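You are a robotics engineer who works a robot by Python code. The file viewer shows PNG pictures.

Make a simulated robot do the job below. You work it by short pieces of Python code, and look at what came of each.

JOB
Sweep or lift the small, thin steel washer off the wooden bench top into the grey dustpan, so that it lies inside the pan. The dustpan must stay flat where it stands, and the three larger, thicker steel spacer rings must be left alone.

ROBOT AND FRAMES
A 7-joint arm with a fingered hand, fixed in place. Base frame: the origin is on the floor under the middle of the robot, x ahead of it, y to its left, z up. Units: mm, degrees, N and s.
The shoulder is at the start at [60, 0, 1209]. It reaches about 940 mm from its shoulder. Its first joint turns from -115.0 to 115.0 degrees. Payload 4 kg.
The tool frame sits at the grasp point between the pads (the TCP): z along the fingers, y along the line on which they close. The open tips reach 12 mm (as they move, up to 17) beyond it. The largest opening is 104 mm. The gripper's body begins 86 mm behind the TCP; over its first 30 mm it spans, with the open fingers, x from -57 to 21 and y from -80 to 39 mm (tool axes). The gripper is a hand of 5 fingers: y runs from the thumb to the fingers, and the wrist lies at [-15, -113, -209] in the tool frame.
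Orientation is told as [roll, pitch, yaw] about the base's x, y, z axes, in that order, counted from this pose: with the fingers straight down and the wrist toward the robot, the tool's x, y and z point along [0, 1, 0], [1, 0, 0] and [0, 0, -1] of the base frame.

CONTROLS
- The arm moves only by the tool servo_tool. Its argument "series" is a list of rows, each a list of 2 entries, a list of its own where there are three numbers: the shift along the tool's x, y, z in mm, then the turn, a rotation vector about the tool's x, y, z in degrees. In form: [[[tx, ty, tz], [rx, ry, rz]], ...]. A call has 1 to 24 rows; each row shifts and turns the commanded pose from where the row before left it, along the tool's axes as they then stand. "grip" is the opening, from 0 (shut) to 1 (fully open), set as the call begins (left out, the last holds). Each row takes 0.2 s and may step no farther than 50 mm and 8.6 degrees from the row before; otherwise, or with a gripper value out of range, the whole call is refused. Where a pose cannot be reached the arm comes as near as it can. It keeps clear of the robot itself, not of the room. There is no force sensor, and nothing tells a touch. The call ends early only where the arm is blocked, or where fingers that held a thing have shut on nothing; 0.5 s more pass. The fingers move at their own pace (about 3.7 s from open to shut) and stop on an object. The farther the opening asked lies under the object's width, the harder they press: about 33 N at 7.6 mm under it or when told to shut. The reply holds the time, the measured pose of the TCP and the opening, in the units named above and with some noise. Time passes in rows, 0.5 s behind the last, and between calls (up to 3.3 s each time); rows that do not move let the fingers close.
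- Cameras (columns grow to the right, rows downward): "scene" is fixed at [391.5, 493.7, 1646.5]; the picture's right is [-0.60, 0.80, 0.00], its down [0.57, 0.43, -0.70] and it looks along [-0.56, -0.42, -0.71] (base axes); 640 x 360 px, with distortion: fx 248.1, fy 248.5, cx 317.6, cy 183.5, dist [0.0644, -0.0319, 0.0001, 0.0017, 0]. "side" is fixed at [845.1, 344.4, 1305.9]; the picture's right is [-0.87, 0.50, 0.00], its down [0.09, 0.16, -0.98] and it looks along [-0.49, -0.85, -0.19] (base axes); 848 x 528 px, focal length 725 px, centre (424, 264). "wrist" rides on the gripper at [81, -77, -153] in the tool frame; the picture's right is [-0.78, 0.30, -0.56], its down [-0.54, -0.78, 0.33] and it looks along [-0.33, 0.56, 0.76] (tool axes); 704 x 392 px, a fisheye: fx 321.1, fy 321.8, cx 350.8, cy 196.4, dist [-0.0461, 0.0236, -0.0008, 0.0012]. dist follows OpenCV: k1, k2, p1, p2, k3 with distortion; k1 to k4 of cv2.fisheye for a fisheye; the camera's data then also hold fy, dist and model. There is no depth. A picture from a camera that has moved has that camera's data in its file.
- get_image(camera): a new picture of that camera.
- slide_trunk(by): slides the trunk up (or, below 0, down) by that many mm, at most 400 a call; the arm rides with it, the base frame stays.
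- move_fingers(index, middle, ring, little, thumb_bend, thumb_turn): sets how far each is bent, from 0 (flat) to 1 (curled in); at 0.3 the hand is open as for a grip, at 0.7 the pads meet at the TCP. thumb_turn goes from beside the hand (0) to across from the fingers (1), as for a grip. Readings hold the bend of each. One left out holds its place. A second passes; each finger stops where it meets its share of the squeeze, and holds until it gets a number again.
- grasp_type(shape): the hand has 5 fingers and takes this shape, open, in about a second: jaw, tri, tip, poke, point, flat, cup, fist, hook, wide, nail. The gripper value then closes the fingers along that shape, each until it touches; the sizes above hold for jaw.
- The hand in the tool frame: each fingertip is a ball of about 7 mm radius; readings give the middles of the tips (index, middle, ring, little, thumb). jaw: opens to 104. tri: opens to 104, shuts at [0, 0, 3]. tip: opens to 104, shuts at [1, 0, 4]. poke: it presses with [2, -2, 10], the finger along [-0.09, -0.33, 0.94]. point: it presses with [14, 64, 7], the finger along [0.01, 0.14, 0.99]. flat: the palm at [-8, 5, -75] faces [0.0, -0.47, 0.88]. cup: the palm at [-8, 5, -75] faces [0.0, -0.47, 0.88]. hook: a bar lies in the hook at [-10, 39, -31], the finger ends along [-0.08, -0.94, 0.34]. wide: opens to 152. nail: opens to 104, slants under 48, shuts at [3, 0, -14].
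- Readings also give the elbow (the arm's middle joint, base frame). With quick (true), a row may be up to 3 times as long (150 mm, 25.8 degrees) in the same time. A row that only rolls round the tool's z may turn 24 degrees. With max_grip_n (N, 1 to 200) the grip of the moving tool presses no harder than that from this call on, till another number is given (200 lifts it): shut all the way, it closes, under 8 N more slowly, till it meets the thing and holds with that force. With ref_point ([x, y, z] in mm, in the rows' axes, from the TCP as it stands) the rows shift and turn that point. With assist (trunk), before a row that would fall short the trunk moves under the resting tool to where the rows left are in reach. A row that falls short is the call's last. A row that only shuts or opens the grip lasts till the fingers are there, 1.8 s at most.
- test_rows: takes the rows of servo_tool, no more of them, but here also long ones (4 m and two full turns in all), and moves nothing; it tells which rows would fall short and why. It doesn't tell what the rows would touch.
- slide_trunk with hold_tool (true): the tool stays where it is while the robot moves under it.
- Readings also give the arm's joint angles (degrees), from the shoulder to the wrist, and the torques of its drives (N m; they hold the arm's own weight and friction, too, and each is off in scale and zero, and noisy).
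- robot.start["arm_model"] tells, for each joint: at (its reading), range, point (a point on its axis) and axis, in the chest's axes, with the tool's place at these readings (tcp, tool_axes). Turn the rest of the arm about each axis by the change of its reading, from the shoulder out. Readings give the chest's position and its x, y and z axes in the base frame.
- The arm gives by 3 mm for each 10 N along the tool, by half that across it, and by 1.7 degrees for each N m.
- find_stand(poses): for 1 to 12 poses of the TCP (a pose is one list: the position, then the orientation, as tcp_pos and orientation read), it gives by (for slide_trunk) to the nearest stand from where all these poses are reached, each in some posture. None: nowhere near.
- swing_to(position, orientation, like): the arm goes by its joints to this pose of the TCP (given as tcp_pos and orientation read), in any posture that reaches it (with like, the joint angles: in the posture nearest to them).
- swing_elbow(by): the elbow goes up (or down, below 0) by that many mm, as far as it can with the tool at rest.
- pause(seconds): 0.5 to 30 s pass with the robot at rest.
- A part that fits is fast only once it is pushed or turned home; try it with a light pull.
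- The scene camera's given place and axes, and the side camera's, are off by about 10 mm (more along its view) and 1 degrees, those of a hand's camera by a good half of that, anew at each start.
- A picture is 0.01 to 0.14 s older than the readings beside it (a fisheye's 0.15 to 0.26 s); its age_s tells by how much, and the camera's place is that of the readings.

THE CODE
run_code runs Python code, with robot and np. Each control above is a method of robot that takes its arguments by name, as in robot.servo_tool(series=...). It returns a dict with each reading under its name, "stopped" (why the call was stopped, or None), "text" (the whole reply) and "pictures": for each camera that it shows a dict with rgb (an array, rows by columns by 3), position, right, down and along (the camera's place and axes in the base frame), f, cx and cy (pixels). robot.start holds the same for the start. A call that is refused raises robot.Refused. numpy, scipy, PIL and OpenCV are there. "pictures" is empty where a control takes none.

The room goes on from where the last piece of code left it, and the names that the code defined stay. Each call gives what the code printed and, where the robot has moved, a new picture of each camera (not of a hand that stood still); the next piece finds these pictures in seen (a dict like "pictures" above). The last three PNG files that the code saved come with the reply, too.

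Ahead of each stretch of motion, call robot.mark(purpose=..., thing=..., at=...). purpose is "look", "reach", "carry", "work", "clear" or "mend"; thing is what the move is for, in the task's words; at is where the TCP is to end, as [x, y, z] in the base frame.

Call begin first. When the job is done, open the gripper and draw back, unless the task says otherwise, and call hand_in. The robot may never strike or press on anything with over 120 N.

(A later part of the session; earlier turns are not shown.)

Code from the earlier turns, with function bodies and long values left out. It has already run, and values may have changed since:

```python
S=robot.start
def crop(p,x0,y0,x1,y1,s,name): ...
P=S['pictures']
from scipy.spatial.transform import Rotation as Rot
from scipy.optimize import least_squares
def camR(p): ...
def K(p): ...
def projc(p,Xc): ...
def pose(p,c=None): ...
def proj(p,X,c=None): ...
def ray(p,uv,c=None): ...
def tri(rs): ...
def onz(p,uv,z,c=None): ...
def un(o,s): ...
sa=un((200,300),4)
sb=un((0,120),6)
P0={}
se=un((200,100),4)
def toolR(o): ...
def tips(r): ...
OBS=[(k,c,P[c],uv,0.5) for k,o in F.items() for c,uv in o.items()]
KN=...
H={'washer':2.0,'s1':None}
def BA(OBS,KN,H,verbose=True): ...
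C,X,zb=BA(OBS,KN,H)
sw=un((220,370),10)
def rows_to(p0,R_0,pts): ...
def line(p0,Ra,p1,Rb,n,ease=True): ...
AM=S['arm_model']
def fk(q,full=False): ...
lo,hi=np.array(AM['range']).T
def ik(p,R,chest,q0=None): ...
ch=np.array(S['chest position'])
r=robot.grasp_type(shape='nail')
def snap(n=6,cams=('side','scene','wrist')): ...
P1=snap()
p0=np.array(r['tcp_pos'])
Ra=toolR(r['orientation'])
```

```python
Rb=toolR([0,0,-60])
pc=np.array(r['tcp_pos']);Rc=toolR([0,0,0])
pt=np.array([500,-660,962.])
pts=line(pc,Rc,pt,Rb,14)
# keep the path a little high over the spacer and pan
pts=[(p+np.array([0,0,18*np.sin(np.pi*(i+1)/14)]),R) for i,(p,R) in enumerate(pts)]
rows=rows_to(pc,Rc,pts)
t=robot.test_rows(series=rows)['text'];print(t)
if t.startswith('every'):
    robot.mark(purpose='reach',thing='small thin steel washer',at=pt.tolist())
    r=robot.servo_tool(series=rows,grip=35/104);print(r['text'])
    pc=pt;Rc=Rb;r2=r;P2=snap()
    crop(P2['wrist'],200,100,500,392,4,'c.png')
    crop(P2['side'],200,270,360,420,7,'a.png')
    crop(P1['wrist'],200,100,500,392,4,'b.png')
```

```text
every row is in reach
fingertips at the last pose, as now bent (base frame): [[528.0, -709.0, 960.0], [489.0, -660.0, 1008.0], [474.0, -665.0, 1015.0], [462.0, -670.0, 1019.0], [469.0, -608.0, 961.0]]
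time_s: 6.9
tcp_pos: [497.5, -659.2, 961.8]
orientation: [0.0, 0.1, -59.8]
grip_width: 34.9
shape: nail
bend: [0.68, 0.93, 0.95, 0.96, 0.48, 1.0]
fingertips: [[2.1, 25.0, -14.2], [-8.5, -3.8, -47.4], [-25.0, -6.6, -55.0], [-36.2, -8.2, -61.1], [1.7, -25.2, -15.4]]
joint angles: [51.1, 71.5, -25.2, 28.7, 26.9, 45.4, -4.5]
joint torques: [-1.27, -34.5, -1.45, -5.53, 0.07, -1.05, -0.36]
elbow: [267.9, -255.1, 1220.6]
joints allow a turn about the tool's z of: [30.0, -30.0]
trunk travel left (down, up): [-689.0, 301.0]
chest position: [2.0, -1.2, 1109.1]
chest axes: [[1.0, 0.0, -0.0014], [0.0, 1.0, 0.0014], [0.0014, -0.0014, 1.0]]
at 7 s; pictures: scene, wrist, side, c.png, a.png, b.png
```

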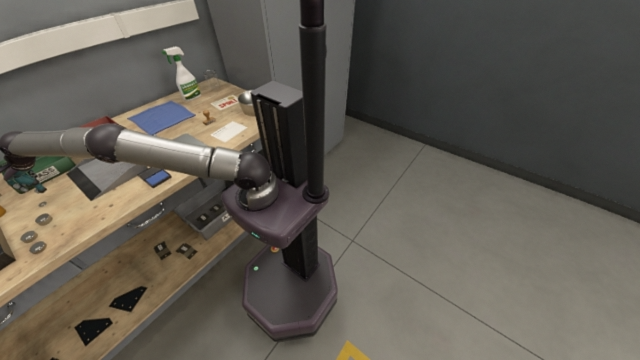

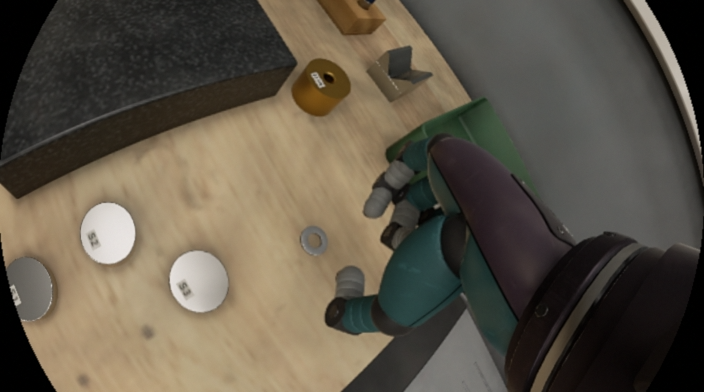

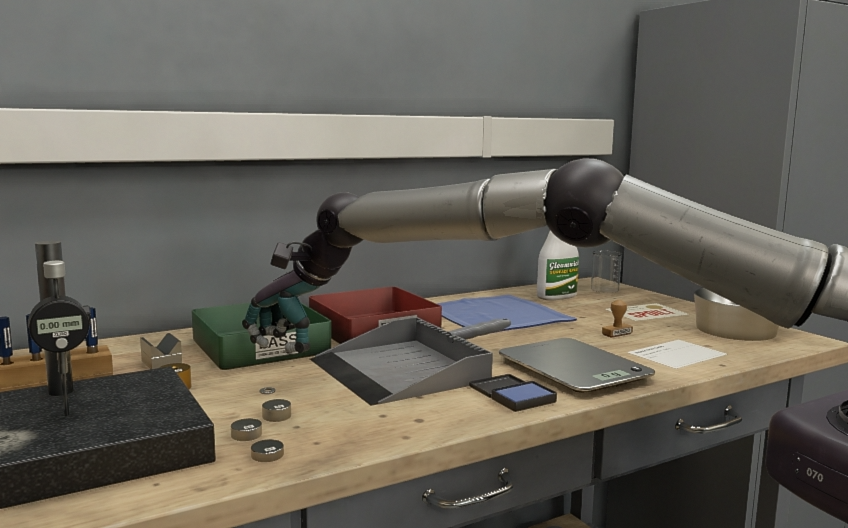

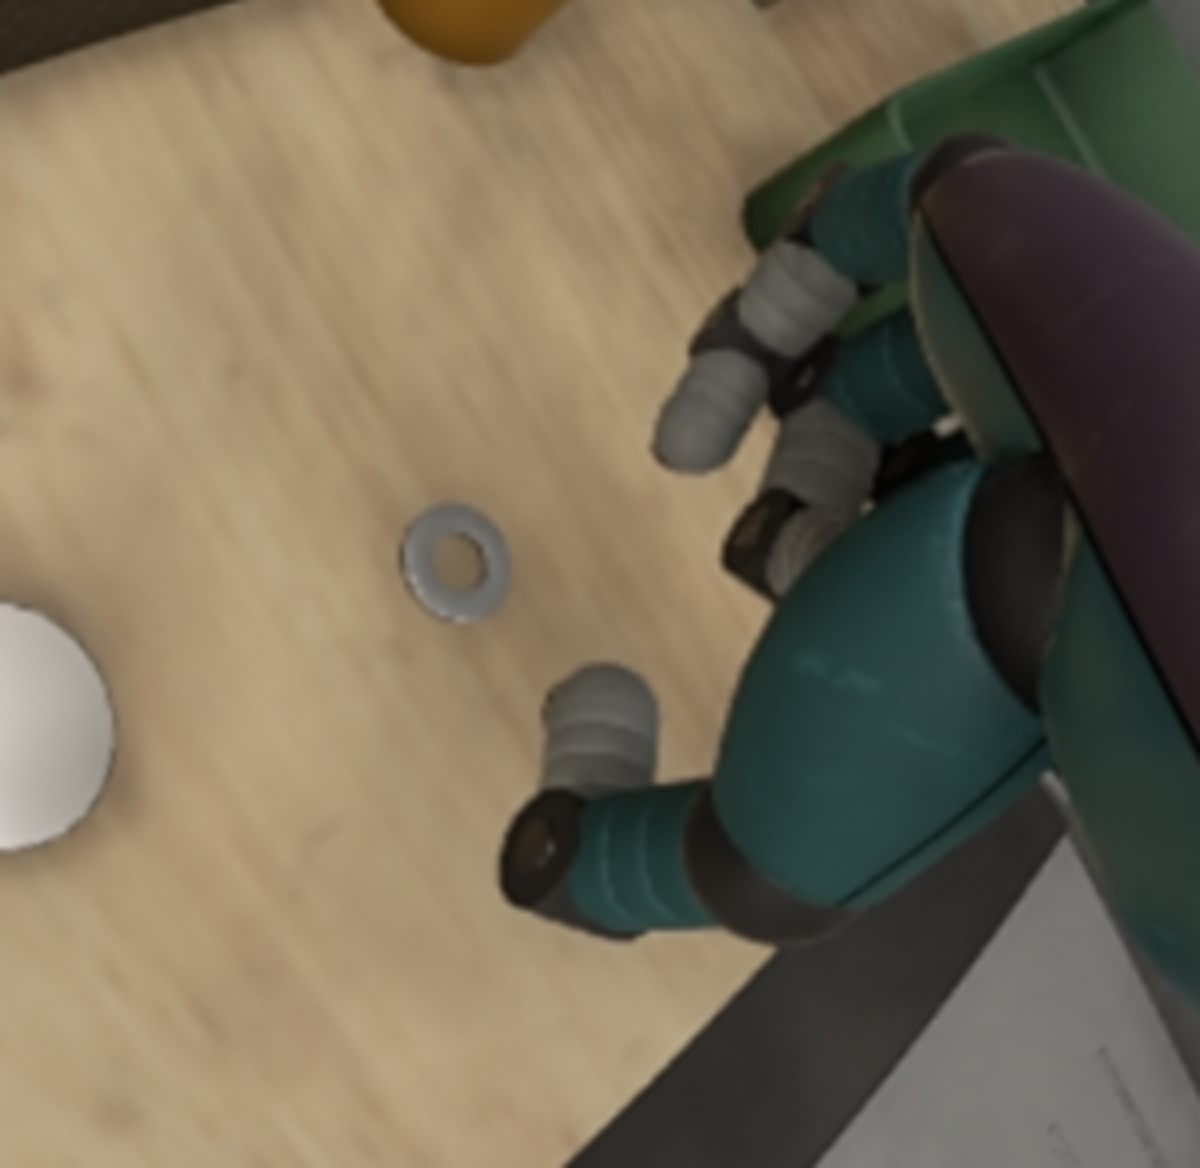

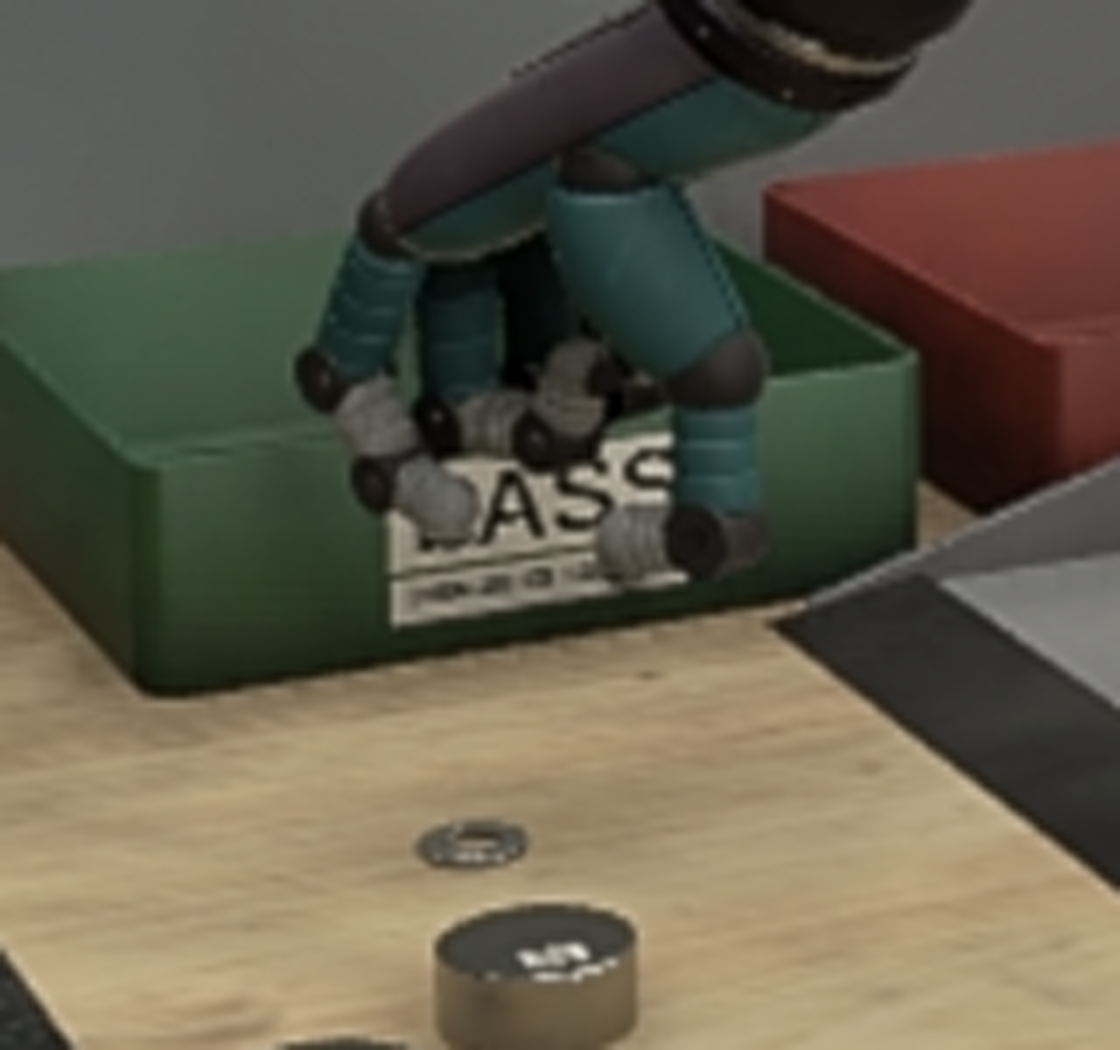

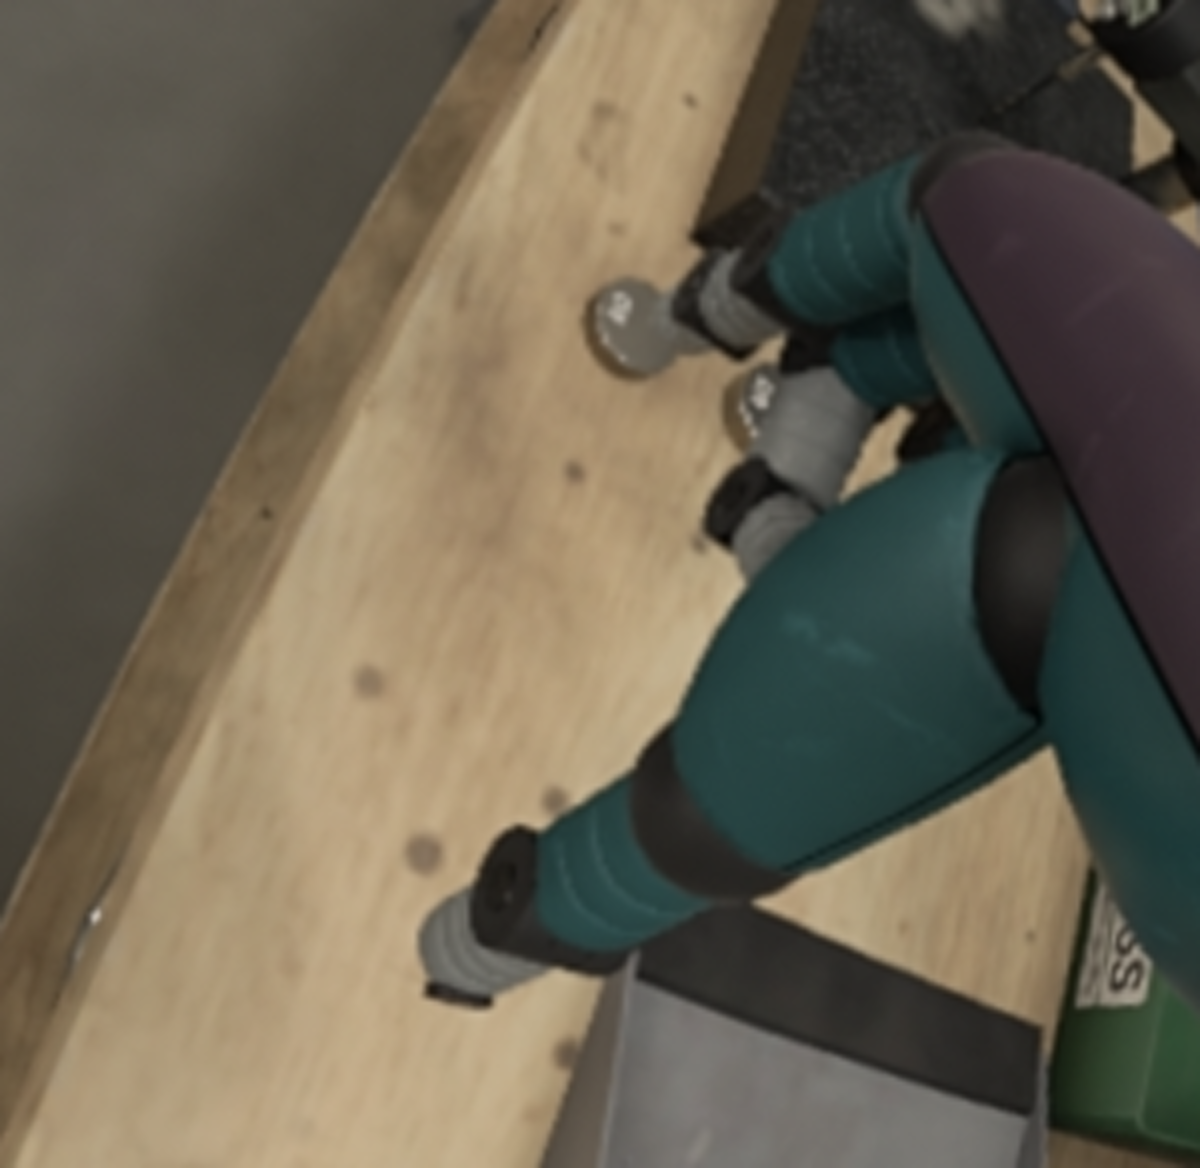

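```python
def blob(p,uv,rad):
    g=p['rgb'].astype(float).mean(2);u,v=uv
    for _ in range(4):
        x0,y0=int(round(u)),int(round(v));ys,xs=np.mgrid[y0-rad:min(y0+rad+1,g.shape[0]),x0-rad:x0+rad+1];w=g[ys,xs]
        w=np.clip((np.percentile(w,70)+w.min())/2-w,0,None);u,v=(w*xs).sum()/w.sum(),(w*ys).sum()/w.sum()
    return np.array([u,v])
sf=un((200,270),7)
W1,W2=P1['wrist'],P2['wrist']
OBS2=[]
for n,c,p,uv,s in OBS:
    if n in 'ABCDE': uv=blob(P0[c],uv,{'side':5,'scene':3,'wrist':5}[c])
    OBS2.append((n,c,p,uv,0.5))
OBS2+=[('A','wrist',W2,blob(W2,(147.5,332),9),1.2),('B','wrist',W2,blob(W2,(84,381),8),1.2),('gran','wrist',W2,(17,198.5),1.5),('s1','wrist',W2,(199,280.5),1.2),('washer','wrist',W2,se(457,562),1.0),
 ('B','wrist',W1,blob(W1,se(574,472),5),.7),('D','wrist',W1,blob(W1,se(423,853),6),.7),('E','wrist',W1,blob(W1,se(369,682),6),.7),('lipfar','wrist',W1,se(1042,1026),.7),('gran','wrist',W1,se(690,236),.7)]
T2=tips(r2)
KN2=KN+[(T2[0],'wrist',W2,se(693,433),2),(T2[4],'wrist',W2,se(601,716),2),(T2[0],'side',P['side'],sf(445,507),1),(T2[4],'side',P['side'],sf(630,543),1)]
H['washer']=2.0
C,X,zb=BA(OBS2,KN2,H)
print(T2[[0,4]])
Rm=toolR(r2['orientation']);print('washer in tool',Rm.T@(X['washer']-r2['tcp_pos']))
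print('cam in tool',Rm.T@(W2['position']-r2['tcp_pos']))
for a in [(401,552),(511,575),(447,503),(465,623)]: print(np.linalg.norm(onz(W2,se(*a),zb+2,C['wrist'])-X['washer']))
crop(P2['wrist'],320,170,420,340,7,'c.png')
crop(P2['side'],240,315,320,365,14,'a.png')
```

```text
cost 32.45390374908743 z 900.8743784648075 1.0202135573207982
{'side': array([ 0.1 , -1.41,  0.05, -0.22,  1.21, -0.55]), 'scene': array([ 3.31,  5.94, 25.53, -0.55, -0.22, -0.17]), 'wrist': array([ 0.8 ,  2.95, -8.25, -0.36,  0.13, -0.11])}
A [ 518.14 -529.07  900.74] [0.84 1.21 1.08]
B [ 514.61 -469.95  900.75] [0.88 1.21 1.05]
C [ 399.41 -506.14  900.85] [0.87 1.25 1.08]
D [ 363.56 -467.89  900.93] [0.81 1.08 1.08]
E [ 406.55 -429.28  900.91] [0.87 1.1  1.07]
gran [ 641.08 -480.68  901.2 ] [1.11 1.54 1.09]
lipfar [ 394.15 -788.92  900.84] [0.99 1.82 1.11]
lipnear [ 396.05 -549.98  900.79] [1.19 2.05 1.12]
s1 [ 528.9  -577.08  917.15] [0.8  1.2  1.24]
washer [ 509.62 -674.02  902.86] [0.82 1.31 1.11]
[ 0.4  0.1 -0.3 -0.4  0.4 -0.6  0.  -0.2 -0.2 -0.1  1.  -0.6  0.3  0.
  0.2  0.2  0.4 -0.2 -0.4 -0.1 -0.2  0.2  0.9 -0.3 -0.5 -0.2 -0.1  0.1
  0.8 -0.2 -0.2 -0.6 -0.4  0.3  0.3 -0.8  0.2 -0.3 -0.3  0.3  0.6  0.1
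 -0.2 -0.1  0.7  1.4 -0.3 -1.6  1.8 -0.7 -1.  -0.5  0.9  0.9 -0.2  1.1
  0.1  0.1  0.3  0.3 -0.6 -0.8 -0.4  0.4 -0.1 -0.6 -1.3  0.2 -1.6  0.8
 -1.7  0.7 -1.3  1.5 -2.   1.1  0.1 -0.4  0.4 -0.2  1.1  0.6  0.5  0.2
  0.7 -0.3  0.6  0.8  0.4 -1.1  0.7  0.3 -0.1  1.  -0.1  0.3]
[[ 511.9  -679.77  975.96]
 [ 486.31 -636.59  977.24]]
washer in tool [ 3.02 19.01 58.9 ]
cam in tool [  82.23  -77.14 -152.87]
12.125087430818542
12.454005633974836
11.542779940517649
12.690512117060948
at 7 s; pictures: c.png, a.png
```

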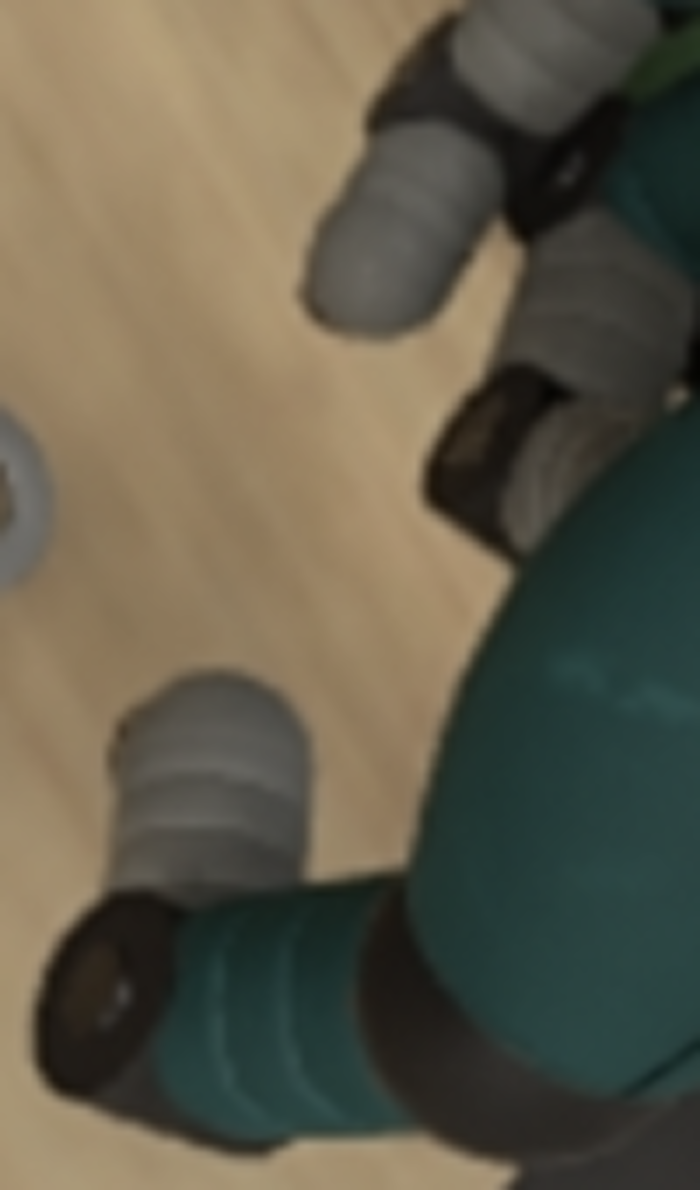

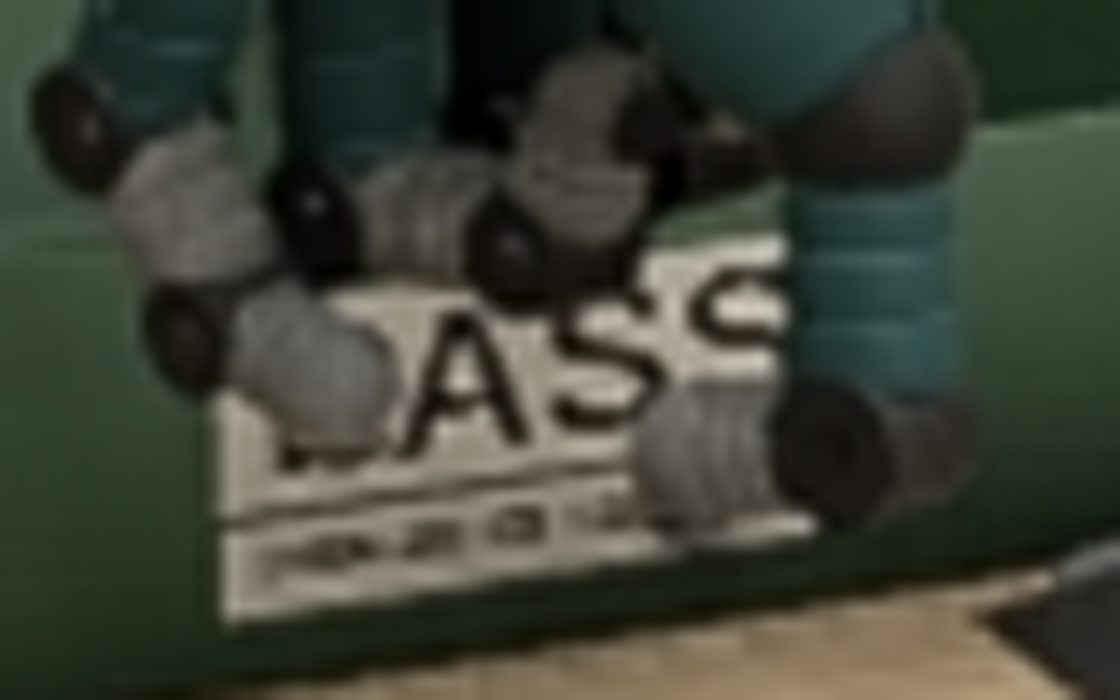

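```python
pm=np.array(r2['tcp_pos']);Rm=toolR([0,0,-59.9])
pt=X['washer']-Rm@np.array([2.3,0,0]);pt[2]=900.0
pts=[]
for sxy,sz in [(0.25,0.15),(0.6,0.4),(0.88,0.66),(1,0.86),(1,0.96),(1,1)]:
    pts.append((pm+(pt-pm)*[sxy,sxy,sz],Rm))
rows=rows_to(pm,Rm,pts)
t=robot.test_rows(series=rows+[[[0,0,8],[0,0,0]]])['text'];print(pt,t)
if t.startswith('every'):
    robot.mark(purpose='reach',thing='small thin steel washer',at=pt.tolist())
    r=robot.servo_tool(series=rows);print(r['text'])
    r3=r;P3=snap()
    crop(P3['wrist'],310,170,430,340,7,'c.png')
    crop(P3['side'],230,360,310,410,14,'a.png')
```

```text
[ 507.63 -675.18  900.  ] every row is in reach
fingertips at the last pose, as now bent (base frame): [[523.0, -696.0, 907.0], [499.0, -676.0, 940.0], [484.0, -681.0, 948.0], [474.0, -686.0, 954.0], [498.0, -652.0, 908.0]]
time_s: 8.8
tcp_pos: [508.2, -675.7, 900.6]
orientation: [0.0, 0.1, -59.8]
grip_width: 34.9
shape: nail
bend: [0.68, 0.93, 0.95, 0.96, 0.48, 1.0]
fingertips: [[2.1, 25.0, -14.2], [-8.5, -3.8, -47.4], [-25.0, -6.6, -55.0], [-36.2, -8.2, -61.1], [1.7, -25.2, -15.4]]
joint angles: [54.2, 83.3, -25.6, 14.2, 26.1, 46.9, -0.7]
joint torques: [-1.38, -36.04, -0.67, -5.57, 0.04, -1.05, -0.36]
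elbow: [263.8, -282.2, 1151.4]
joints allow a turn about the tool's z of: [20.0, -10.0]
trunk travel left (down, up): [-689.0, 301.0]
chest position: [2.1, -1.3, 1109.1]
chest axes: [[1.0, 0.0, -0.0014], [0.0, 1.0, 0.0016], [0.0014, -0.0016, 1.0]]
at 9 s; pictures: scene, wrist, side, c.png, a.png
```

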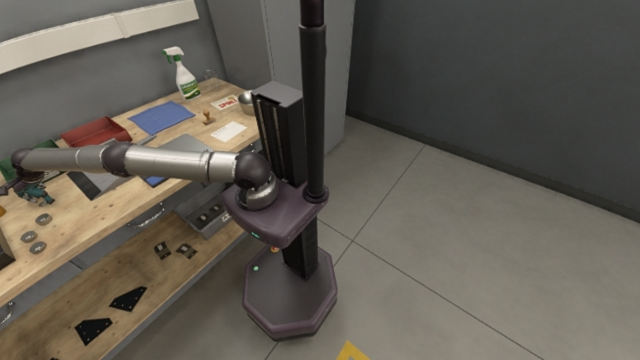

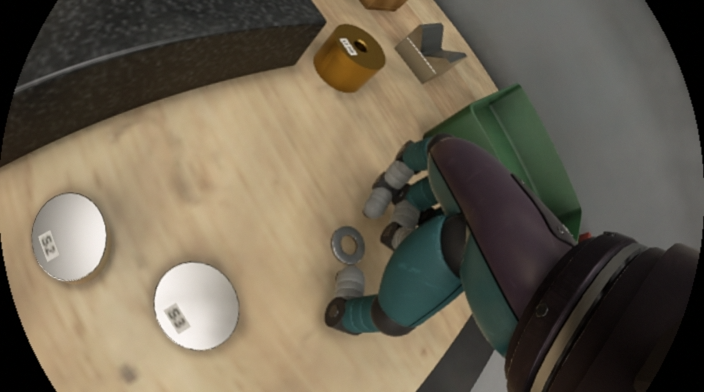

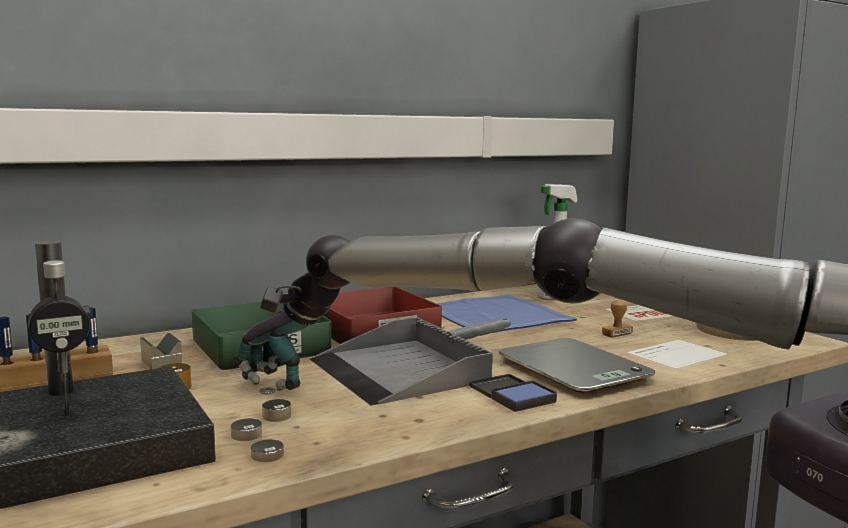

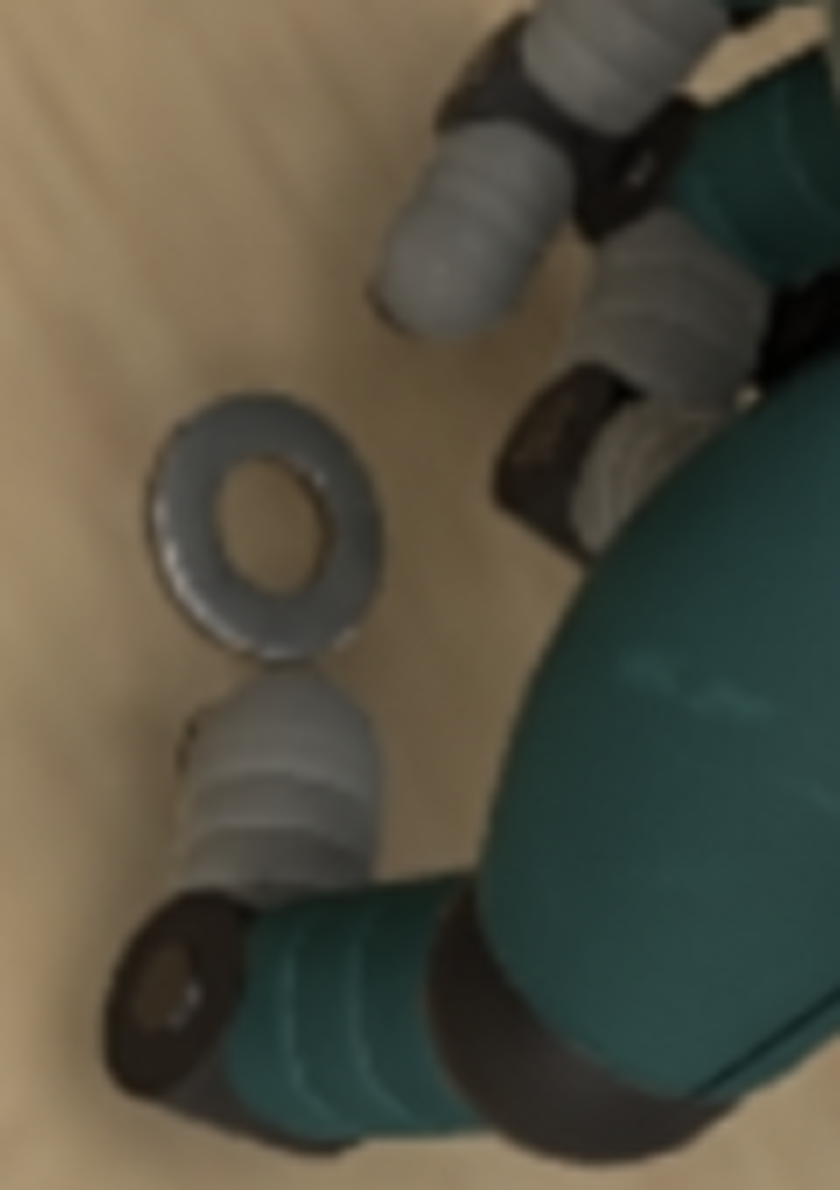

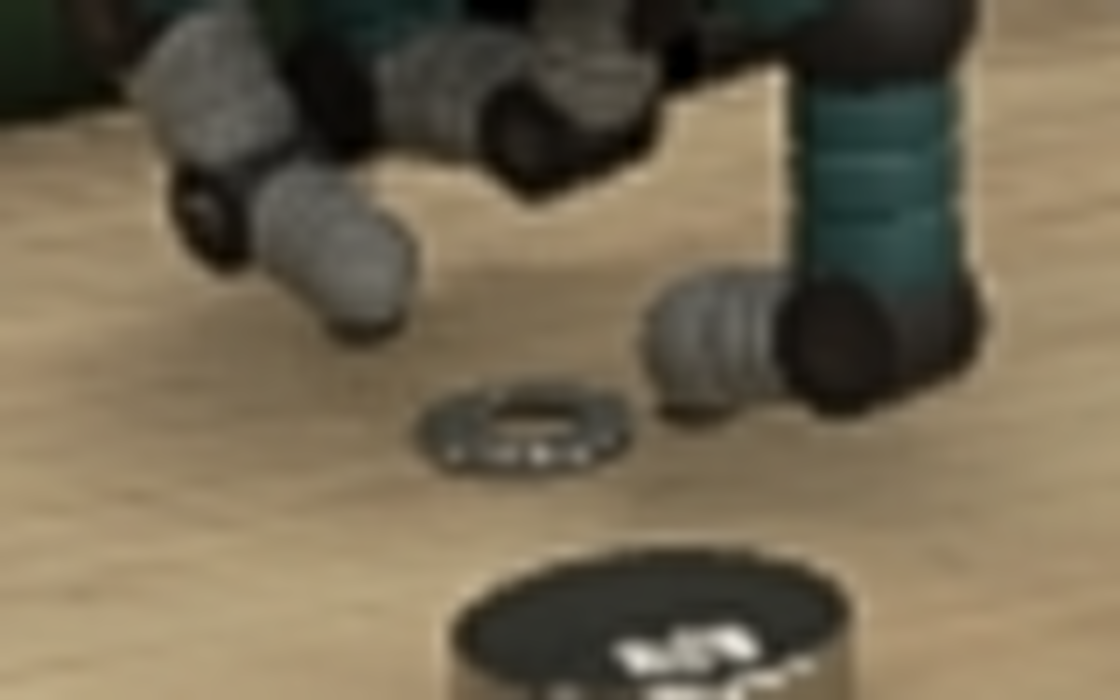

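```python
sg=un((310,170),7);sh=un((230,360),14);W3=P3['wrist'];T3=tips(r3)
OBS3=[o for o in OBS2 if not(o[0]=='washer' and o[1]=='side')]+[('washer','side',P['side'],sh(526,429),.4),('washer','wrist',W3,sg(265,528),.8),('A','wrist',W3,blob(W3,(128,373),10),1.5),('s1','wrist',W3,(197,305.5),1.5)]
KN3=KN2+[(T3[0],'wrist',W3,sg(447,272),2),(T3[4],'wrist',W3,sg(285,762),2),(T3[0],'side',P['side'],sh(355,262),.7),(T3[4],'side',P['side'],sh(712,340),.7)]
H['washer']=1.6
C,X,zb=BA(OBS3,KN3,H,False)
Rm=toolR(r3['orientation']);print(zb,X['washer'],'washer in tool',Rm.T@(X['washer']-r3['tcp_pos']))
for a,b in [(sh(362,335),sg(395,312)),(sh(695,416),sg(215,755))]:
    Y,e=tri([ray(P['side'],a,C['side']),ray(W3,b,C['wrist'])]);print(Y,e,Rm.T@(Y-r3['tcp_pos']))
print(proj(W3,T3[[0,4]],C['wrist']),sg(447,272),sg(285,762))
print(proj(P['side'],T3[[0,4]],C['side']),sh(355,262),sh(712,340))
```

```text
900.0240334464712 [ 510.46 -673.88  901.57] washer in tool [ 2.87 -0.44 -0.97]
[ 520.97 -694.71  907.23] [1.2, 1.2] [ 1.47 22.84 -6.67]
[ 499.13 -653.01  907.98] [0.2, 0.2] [  3.58 -24.19  -7.33]
[[373.2  205.36]
 [350.57 279.15]] (373.42857142857144, 208.42857142857144) (350.2857142857143, 278.42857142857144)
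[[254.64 378.82]
 [280.21 383.94]] (254.89285714285714, 378.25) (280.39285714285717, 383.82142857142856)
at 9 s; pictures: none, as the robot has not moved
```

```python
robot.mark(purpose='reach',thing='small thin steel washer',at=[508.3,-675.3,892.0])
r=robot.servo_tool(series=[[[0.3,-0.2,4.5],[0,0,0]],[[0,0,2.7],[0,0,0]],[[0,0,1.3],[0,0,0]]]);print(r['text'])
r4=r;P4=snap(4,('side','wrist'))
crop(P4['wrist'],310,170,430,340,7,'c.png')
crop(P4['side'],230,360,310,410,14,'a.png')
```

```text
time_s: 9.6
tcp_pos: [508.8, -675.4, 892.9]
orientation: [0.0, 0.0, -59.8]
grip_width: 34.9
shape: nail
bend: [0.68, 0.93, 0.95, 0.96, 0.48, 1.0]
fingertips: [[2.1, 25.0, -14.2], [-8.5, -3.8, -47.4], [-25.0, -6.6, -55.0], [-36.2, -8.2, -61.1], [1.7, -25.2, -15.4]]
joint angles: [53.9, 83.7, -25.5, 14.8, 26.1, 45.9, -0.7]
joint torques: [-1.49, -34.0, -0.78, -4.79, -0.01, -0.75, -0.38]
elbow: [267.7, -280.3, 1151.1]
joints allow a turn about the tool's z of: [20.0, -10.0]
trunk travel left (down, up): [-689.0, 301.0]
chest position: [2.0, -1.3, 1109.1]
chest axes: [[1.0, 0.0, -0.0014], [0.0, 1.0, 0.0015], [0.0014, -0.0015, 1.0]]
at 10 s; pictures: scene, wrist, side, c.png, a.png
```

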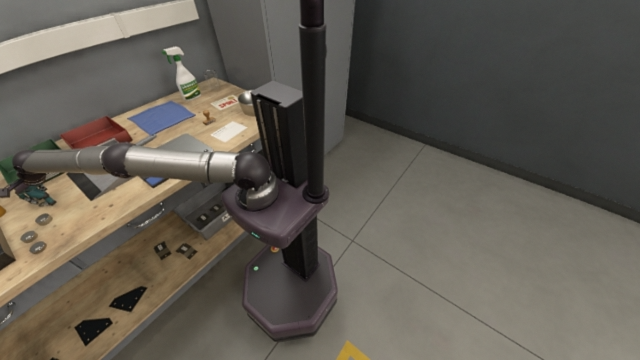

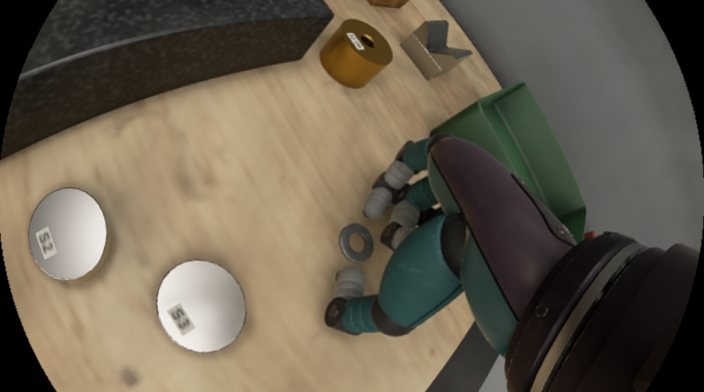

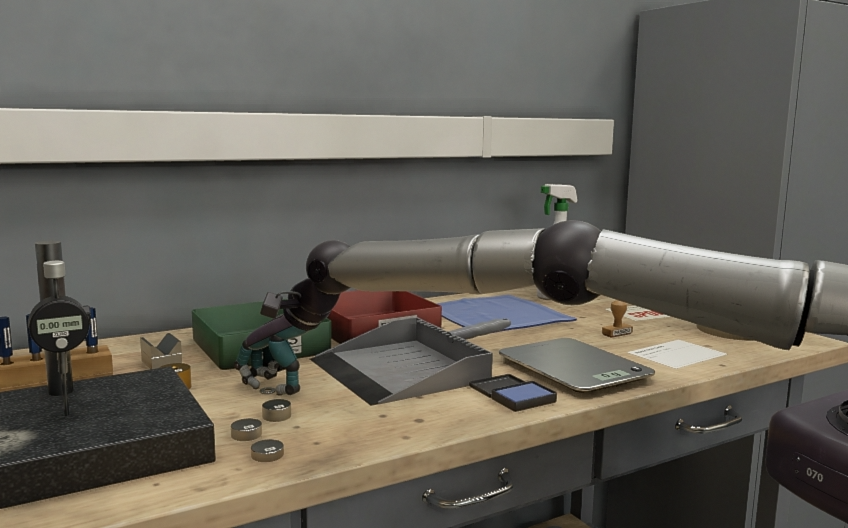

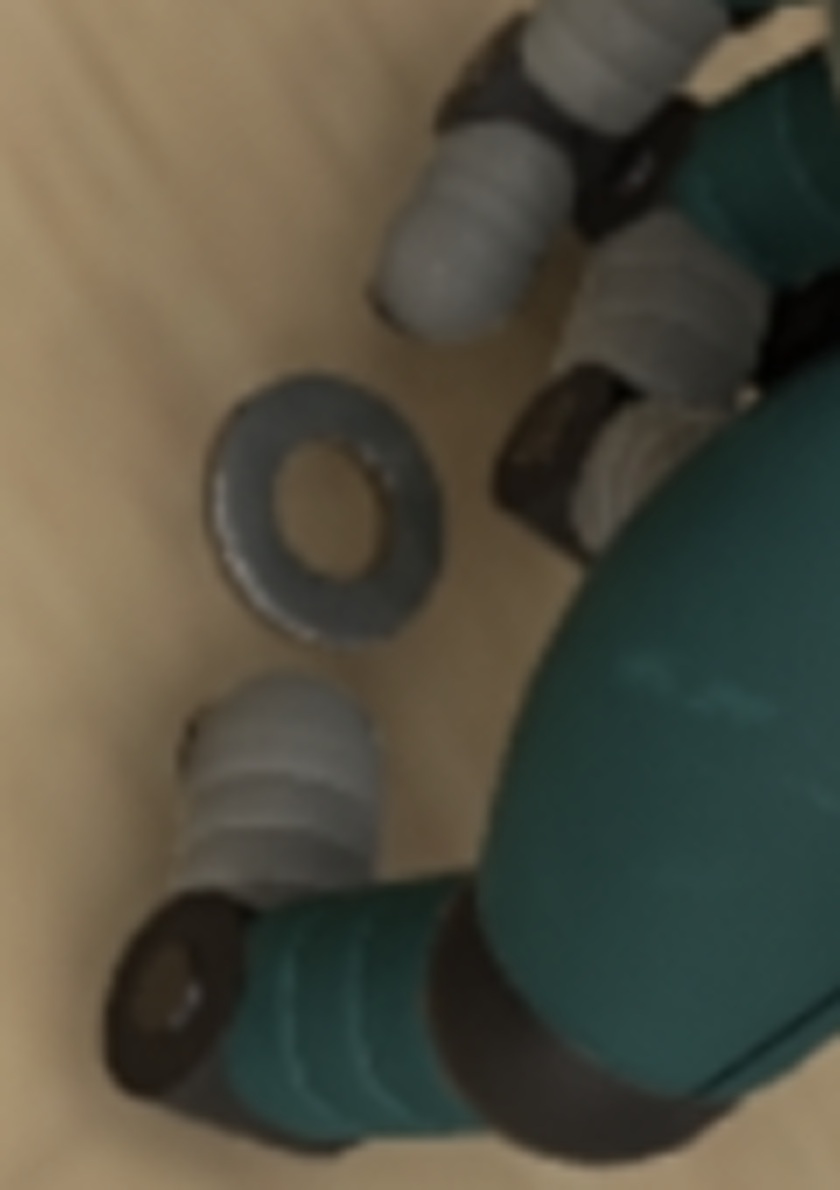

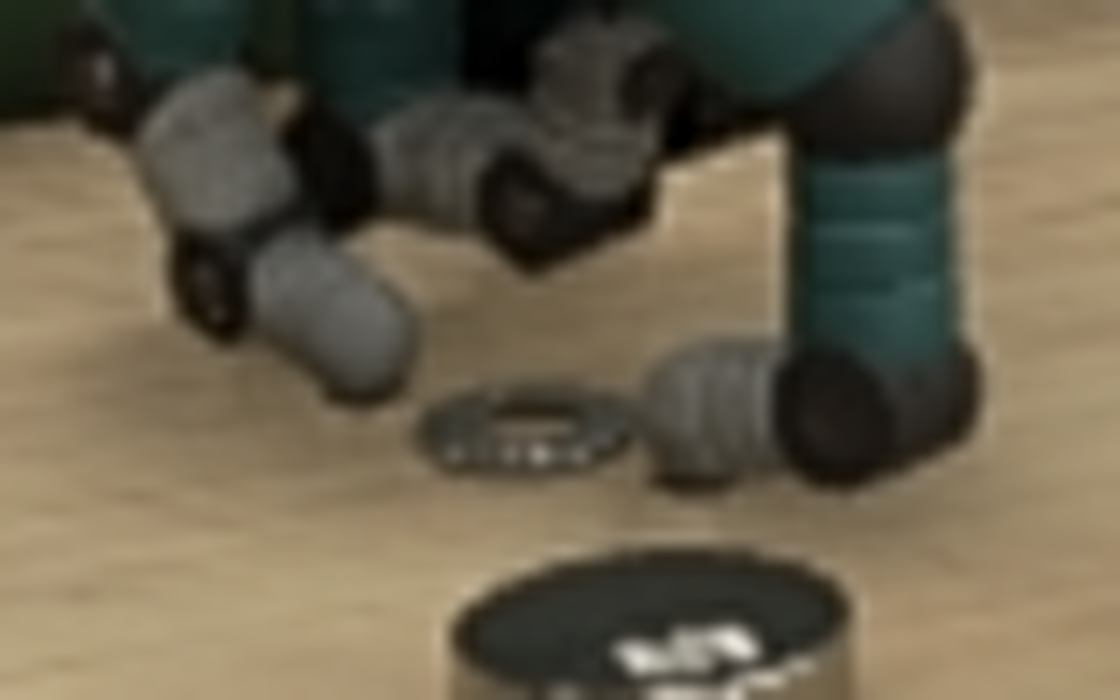

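```python
Z=[[0,0,0],[0,0,0]]
r=robot.servo_tool(series=[[[0,0,0.6],[0,0,0]]]+[Z]*6,grip=0,max_grip_n=5);print(r['text'])
r5=r;P5=snap(4,('side','wrist'))
crop(P5['wrist'],310,170,430,340,7,'c.png')
crop(P5['side'],230,360,310,410,14,'a.png')
```

```text
time_s: 12.1
tcp_pos: [509.2, -675.3, 893.0]
orientation: [0.0, 0.0, -59.8]
grip_width: 17.8
shape: nail
bend: [0.73, 1.0, 1.0, 1.0, 0.5, 1.0]
fingertips: [[2.6, 16.1, -14.4], [-8.5, -2.0, -57.3], [-25.2, -6.7, -64.1], [-36.6, -6.4, -69.3], [2.8, -18.2, -15.0]]
joint angles: [54.1, 84.2, -25.6, 13.6, 26.0, 46.4, -0.4]
joint torques: [-0.97, -30.75, -0.71, -4.16, -0.02, -0.75, -0.35]
elbow: [264.9, -281.7, 1143.3]
joints allow a turn about the tool's z of: [20.0, -10.0]
trunk travel left (down, up): [-689.0, 301.0]
chest position: [1.6, -0.7, 1109.1]
chest axes: [[1.0, 0.0, -0.001], [0.0, 1.0, 0.001], [0.001, -0.001, 1.0]]
at 12 s; pictures: scene, wrist, side, c.png, a.png
```

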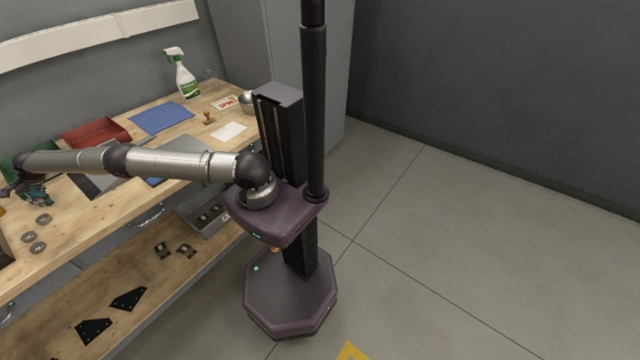

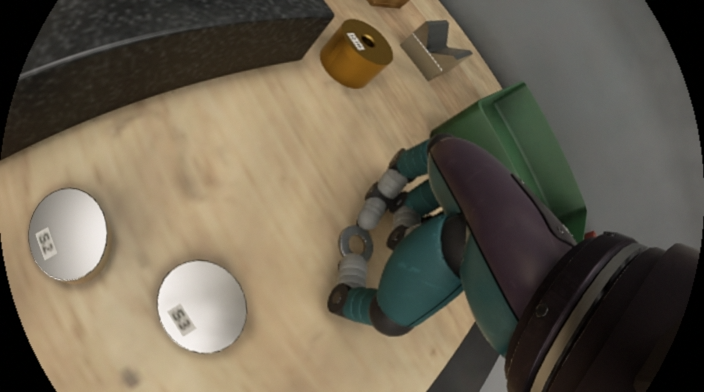

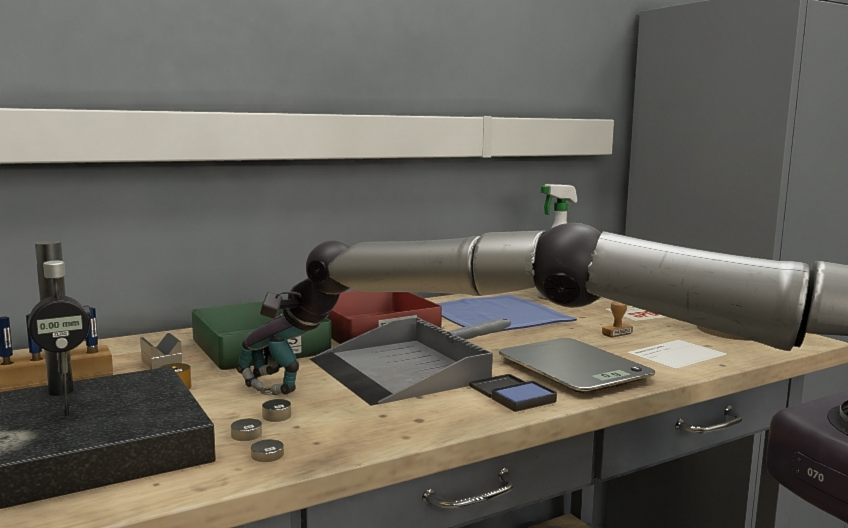

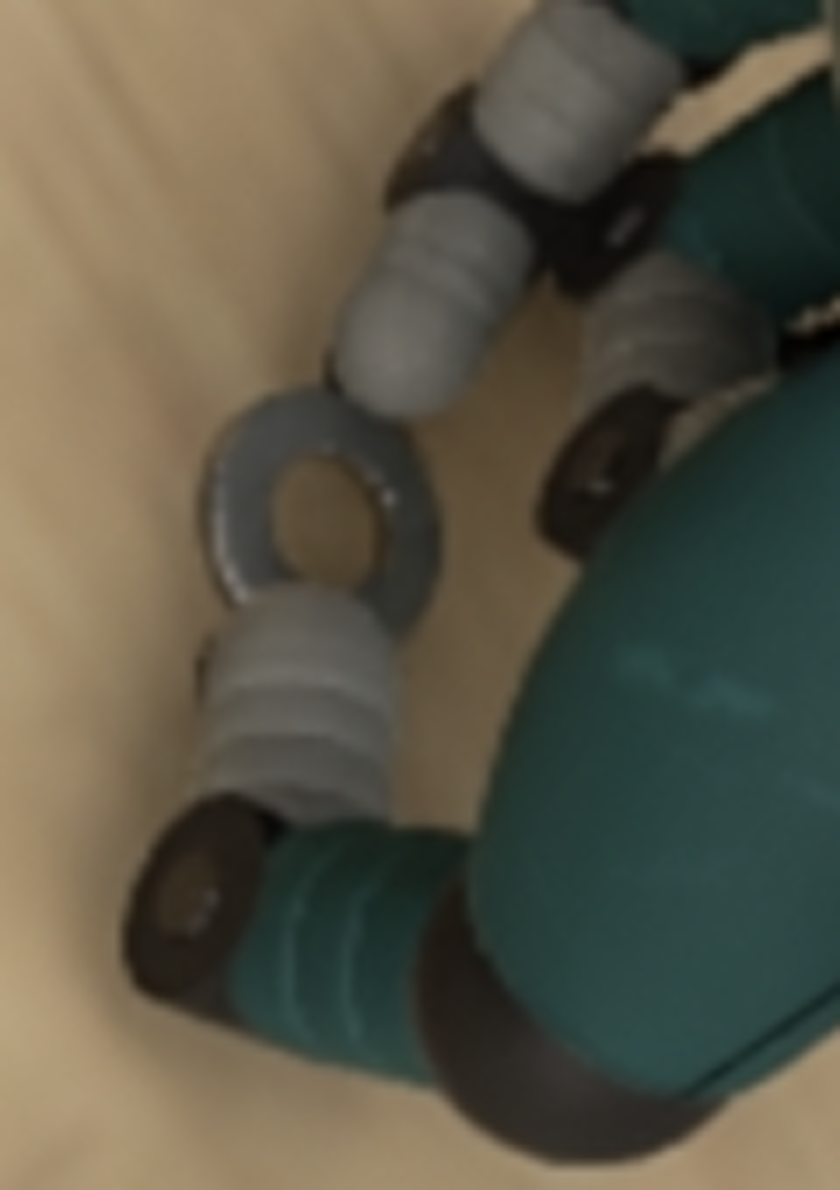

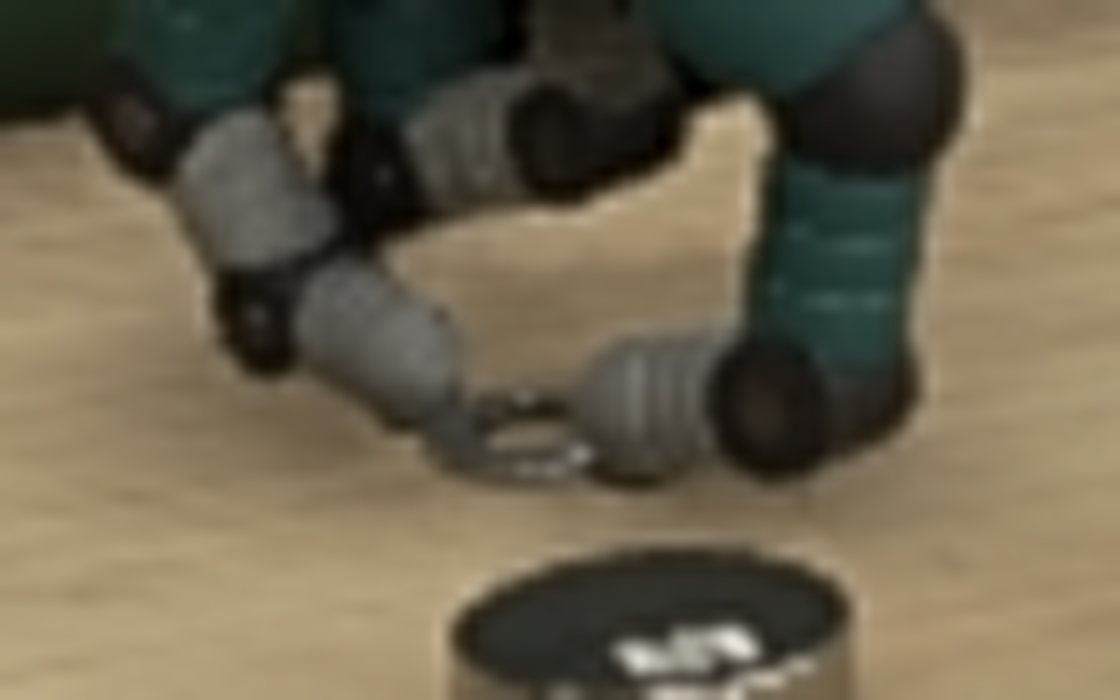

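```python
robot.mark(purpose='carry',thing='small thin steel washer',at=[509,-675,926])
r=robot.servo_tool(series=[[[0,0,-d],[0,0,0]] for d in (4,7,8,8,7)]);print(r['text'])
r6=r;P6=snap(4,('side','wrist'))
crop(P6['wrist'],310,170,430,340,7,'c.png')
crop(P6['side'],230,350,310,400,14,'a.png')
```

```text
time_s: 13.7
tcp_pos: [508.7, -675.2, 924.9]
orientation: [0.0, 0.1, -59.8]
grip_width: 17.5
shape: nail
bend: [0.73, 1.0, 1.0, 1.0, 0.5, 1.0]
fingertips: [[4.0, 16.4, -13.5], [-8.5, -2.0, -57.3], [-25.2, -6.7, -64.1], [-36.6, -6.4, -69.3], [2.8, -18.2, -15.0]]
joint angles: [54.2, 81.5, -25.5, 13.6, 25.6, 49.1, -0.4]
joint torques: [-0.36, -35.6, -1.0, -5.96, -0.03, -0.9, -0.29]
elbow: [262.8, -278.0, 1162.4]
joints allow a turn about the tool's z of: [20.0, -10.0]
trunk travel left (down, up): [-689.0, 301.0]
chest position: [2.1, -1.4, 1109.1]
chest axes: [[1.0, 0.0, -0.0014], [0.0, 1.0, 0.0016], [0.0014, -0.0016, 1.0]]
at 14 s; pictures: scene, wrist, side, c.png, a.png
```

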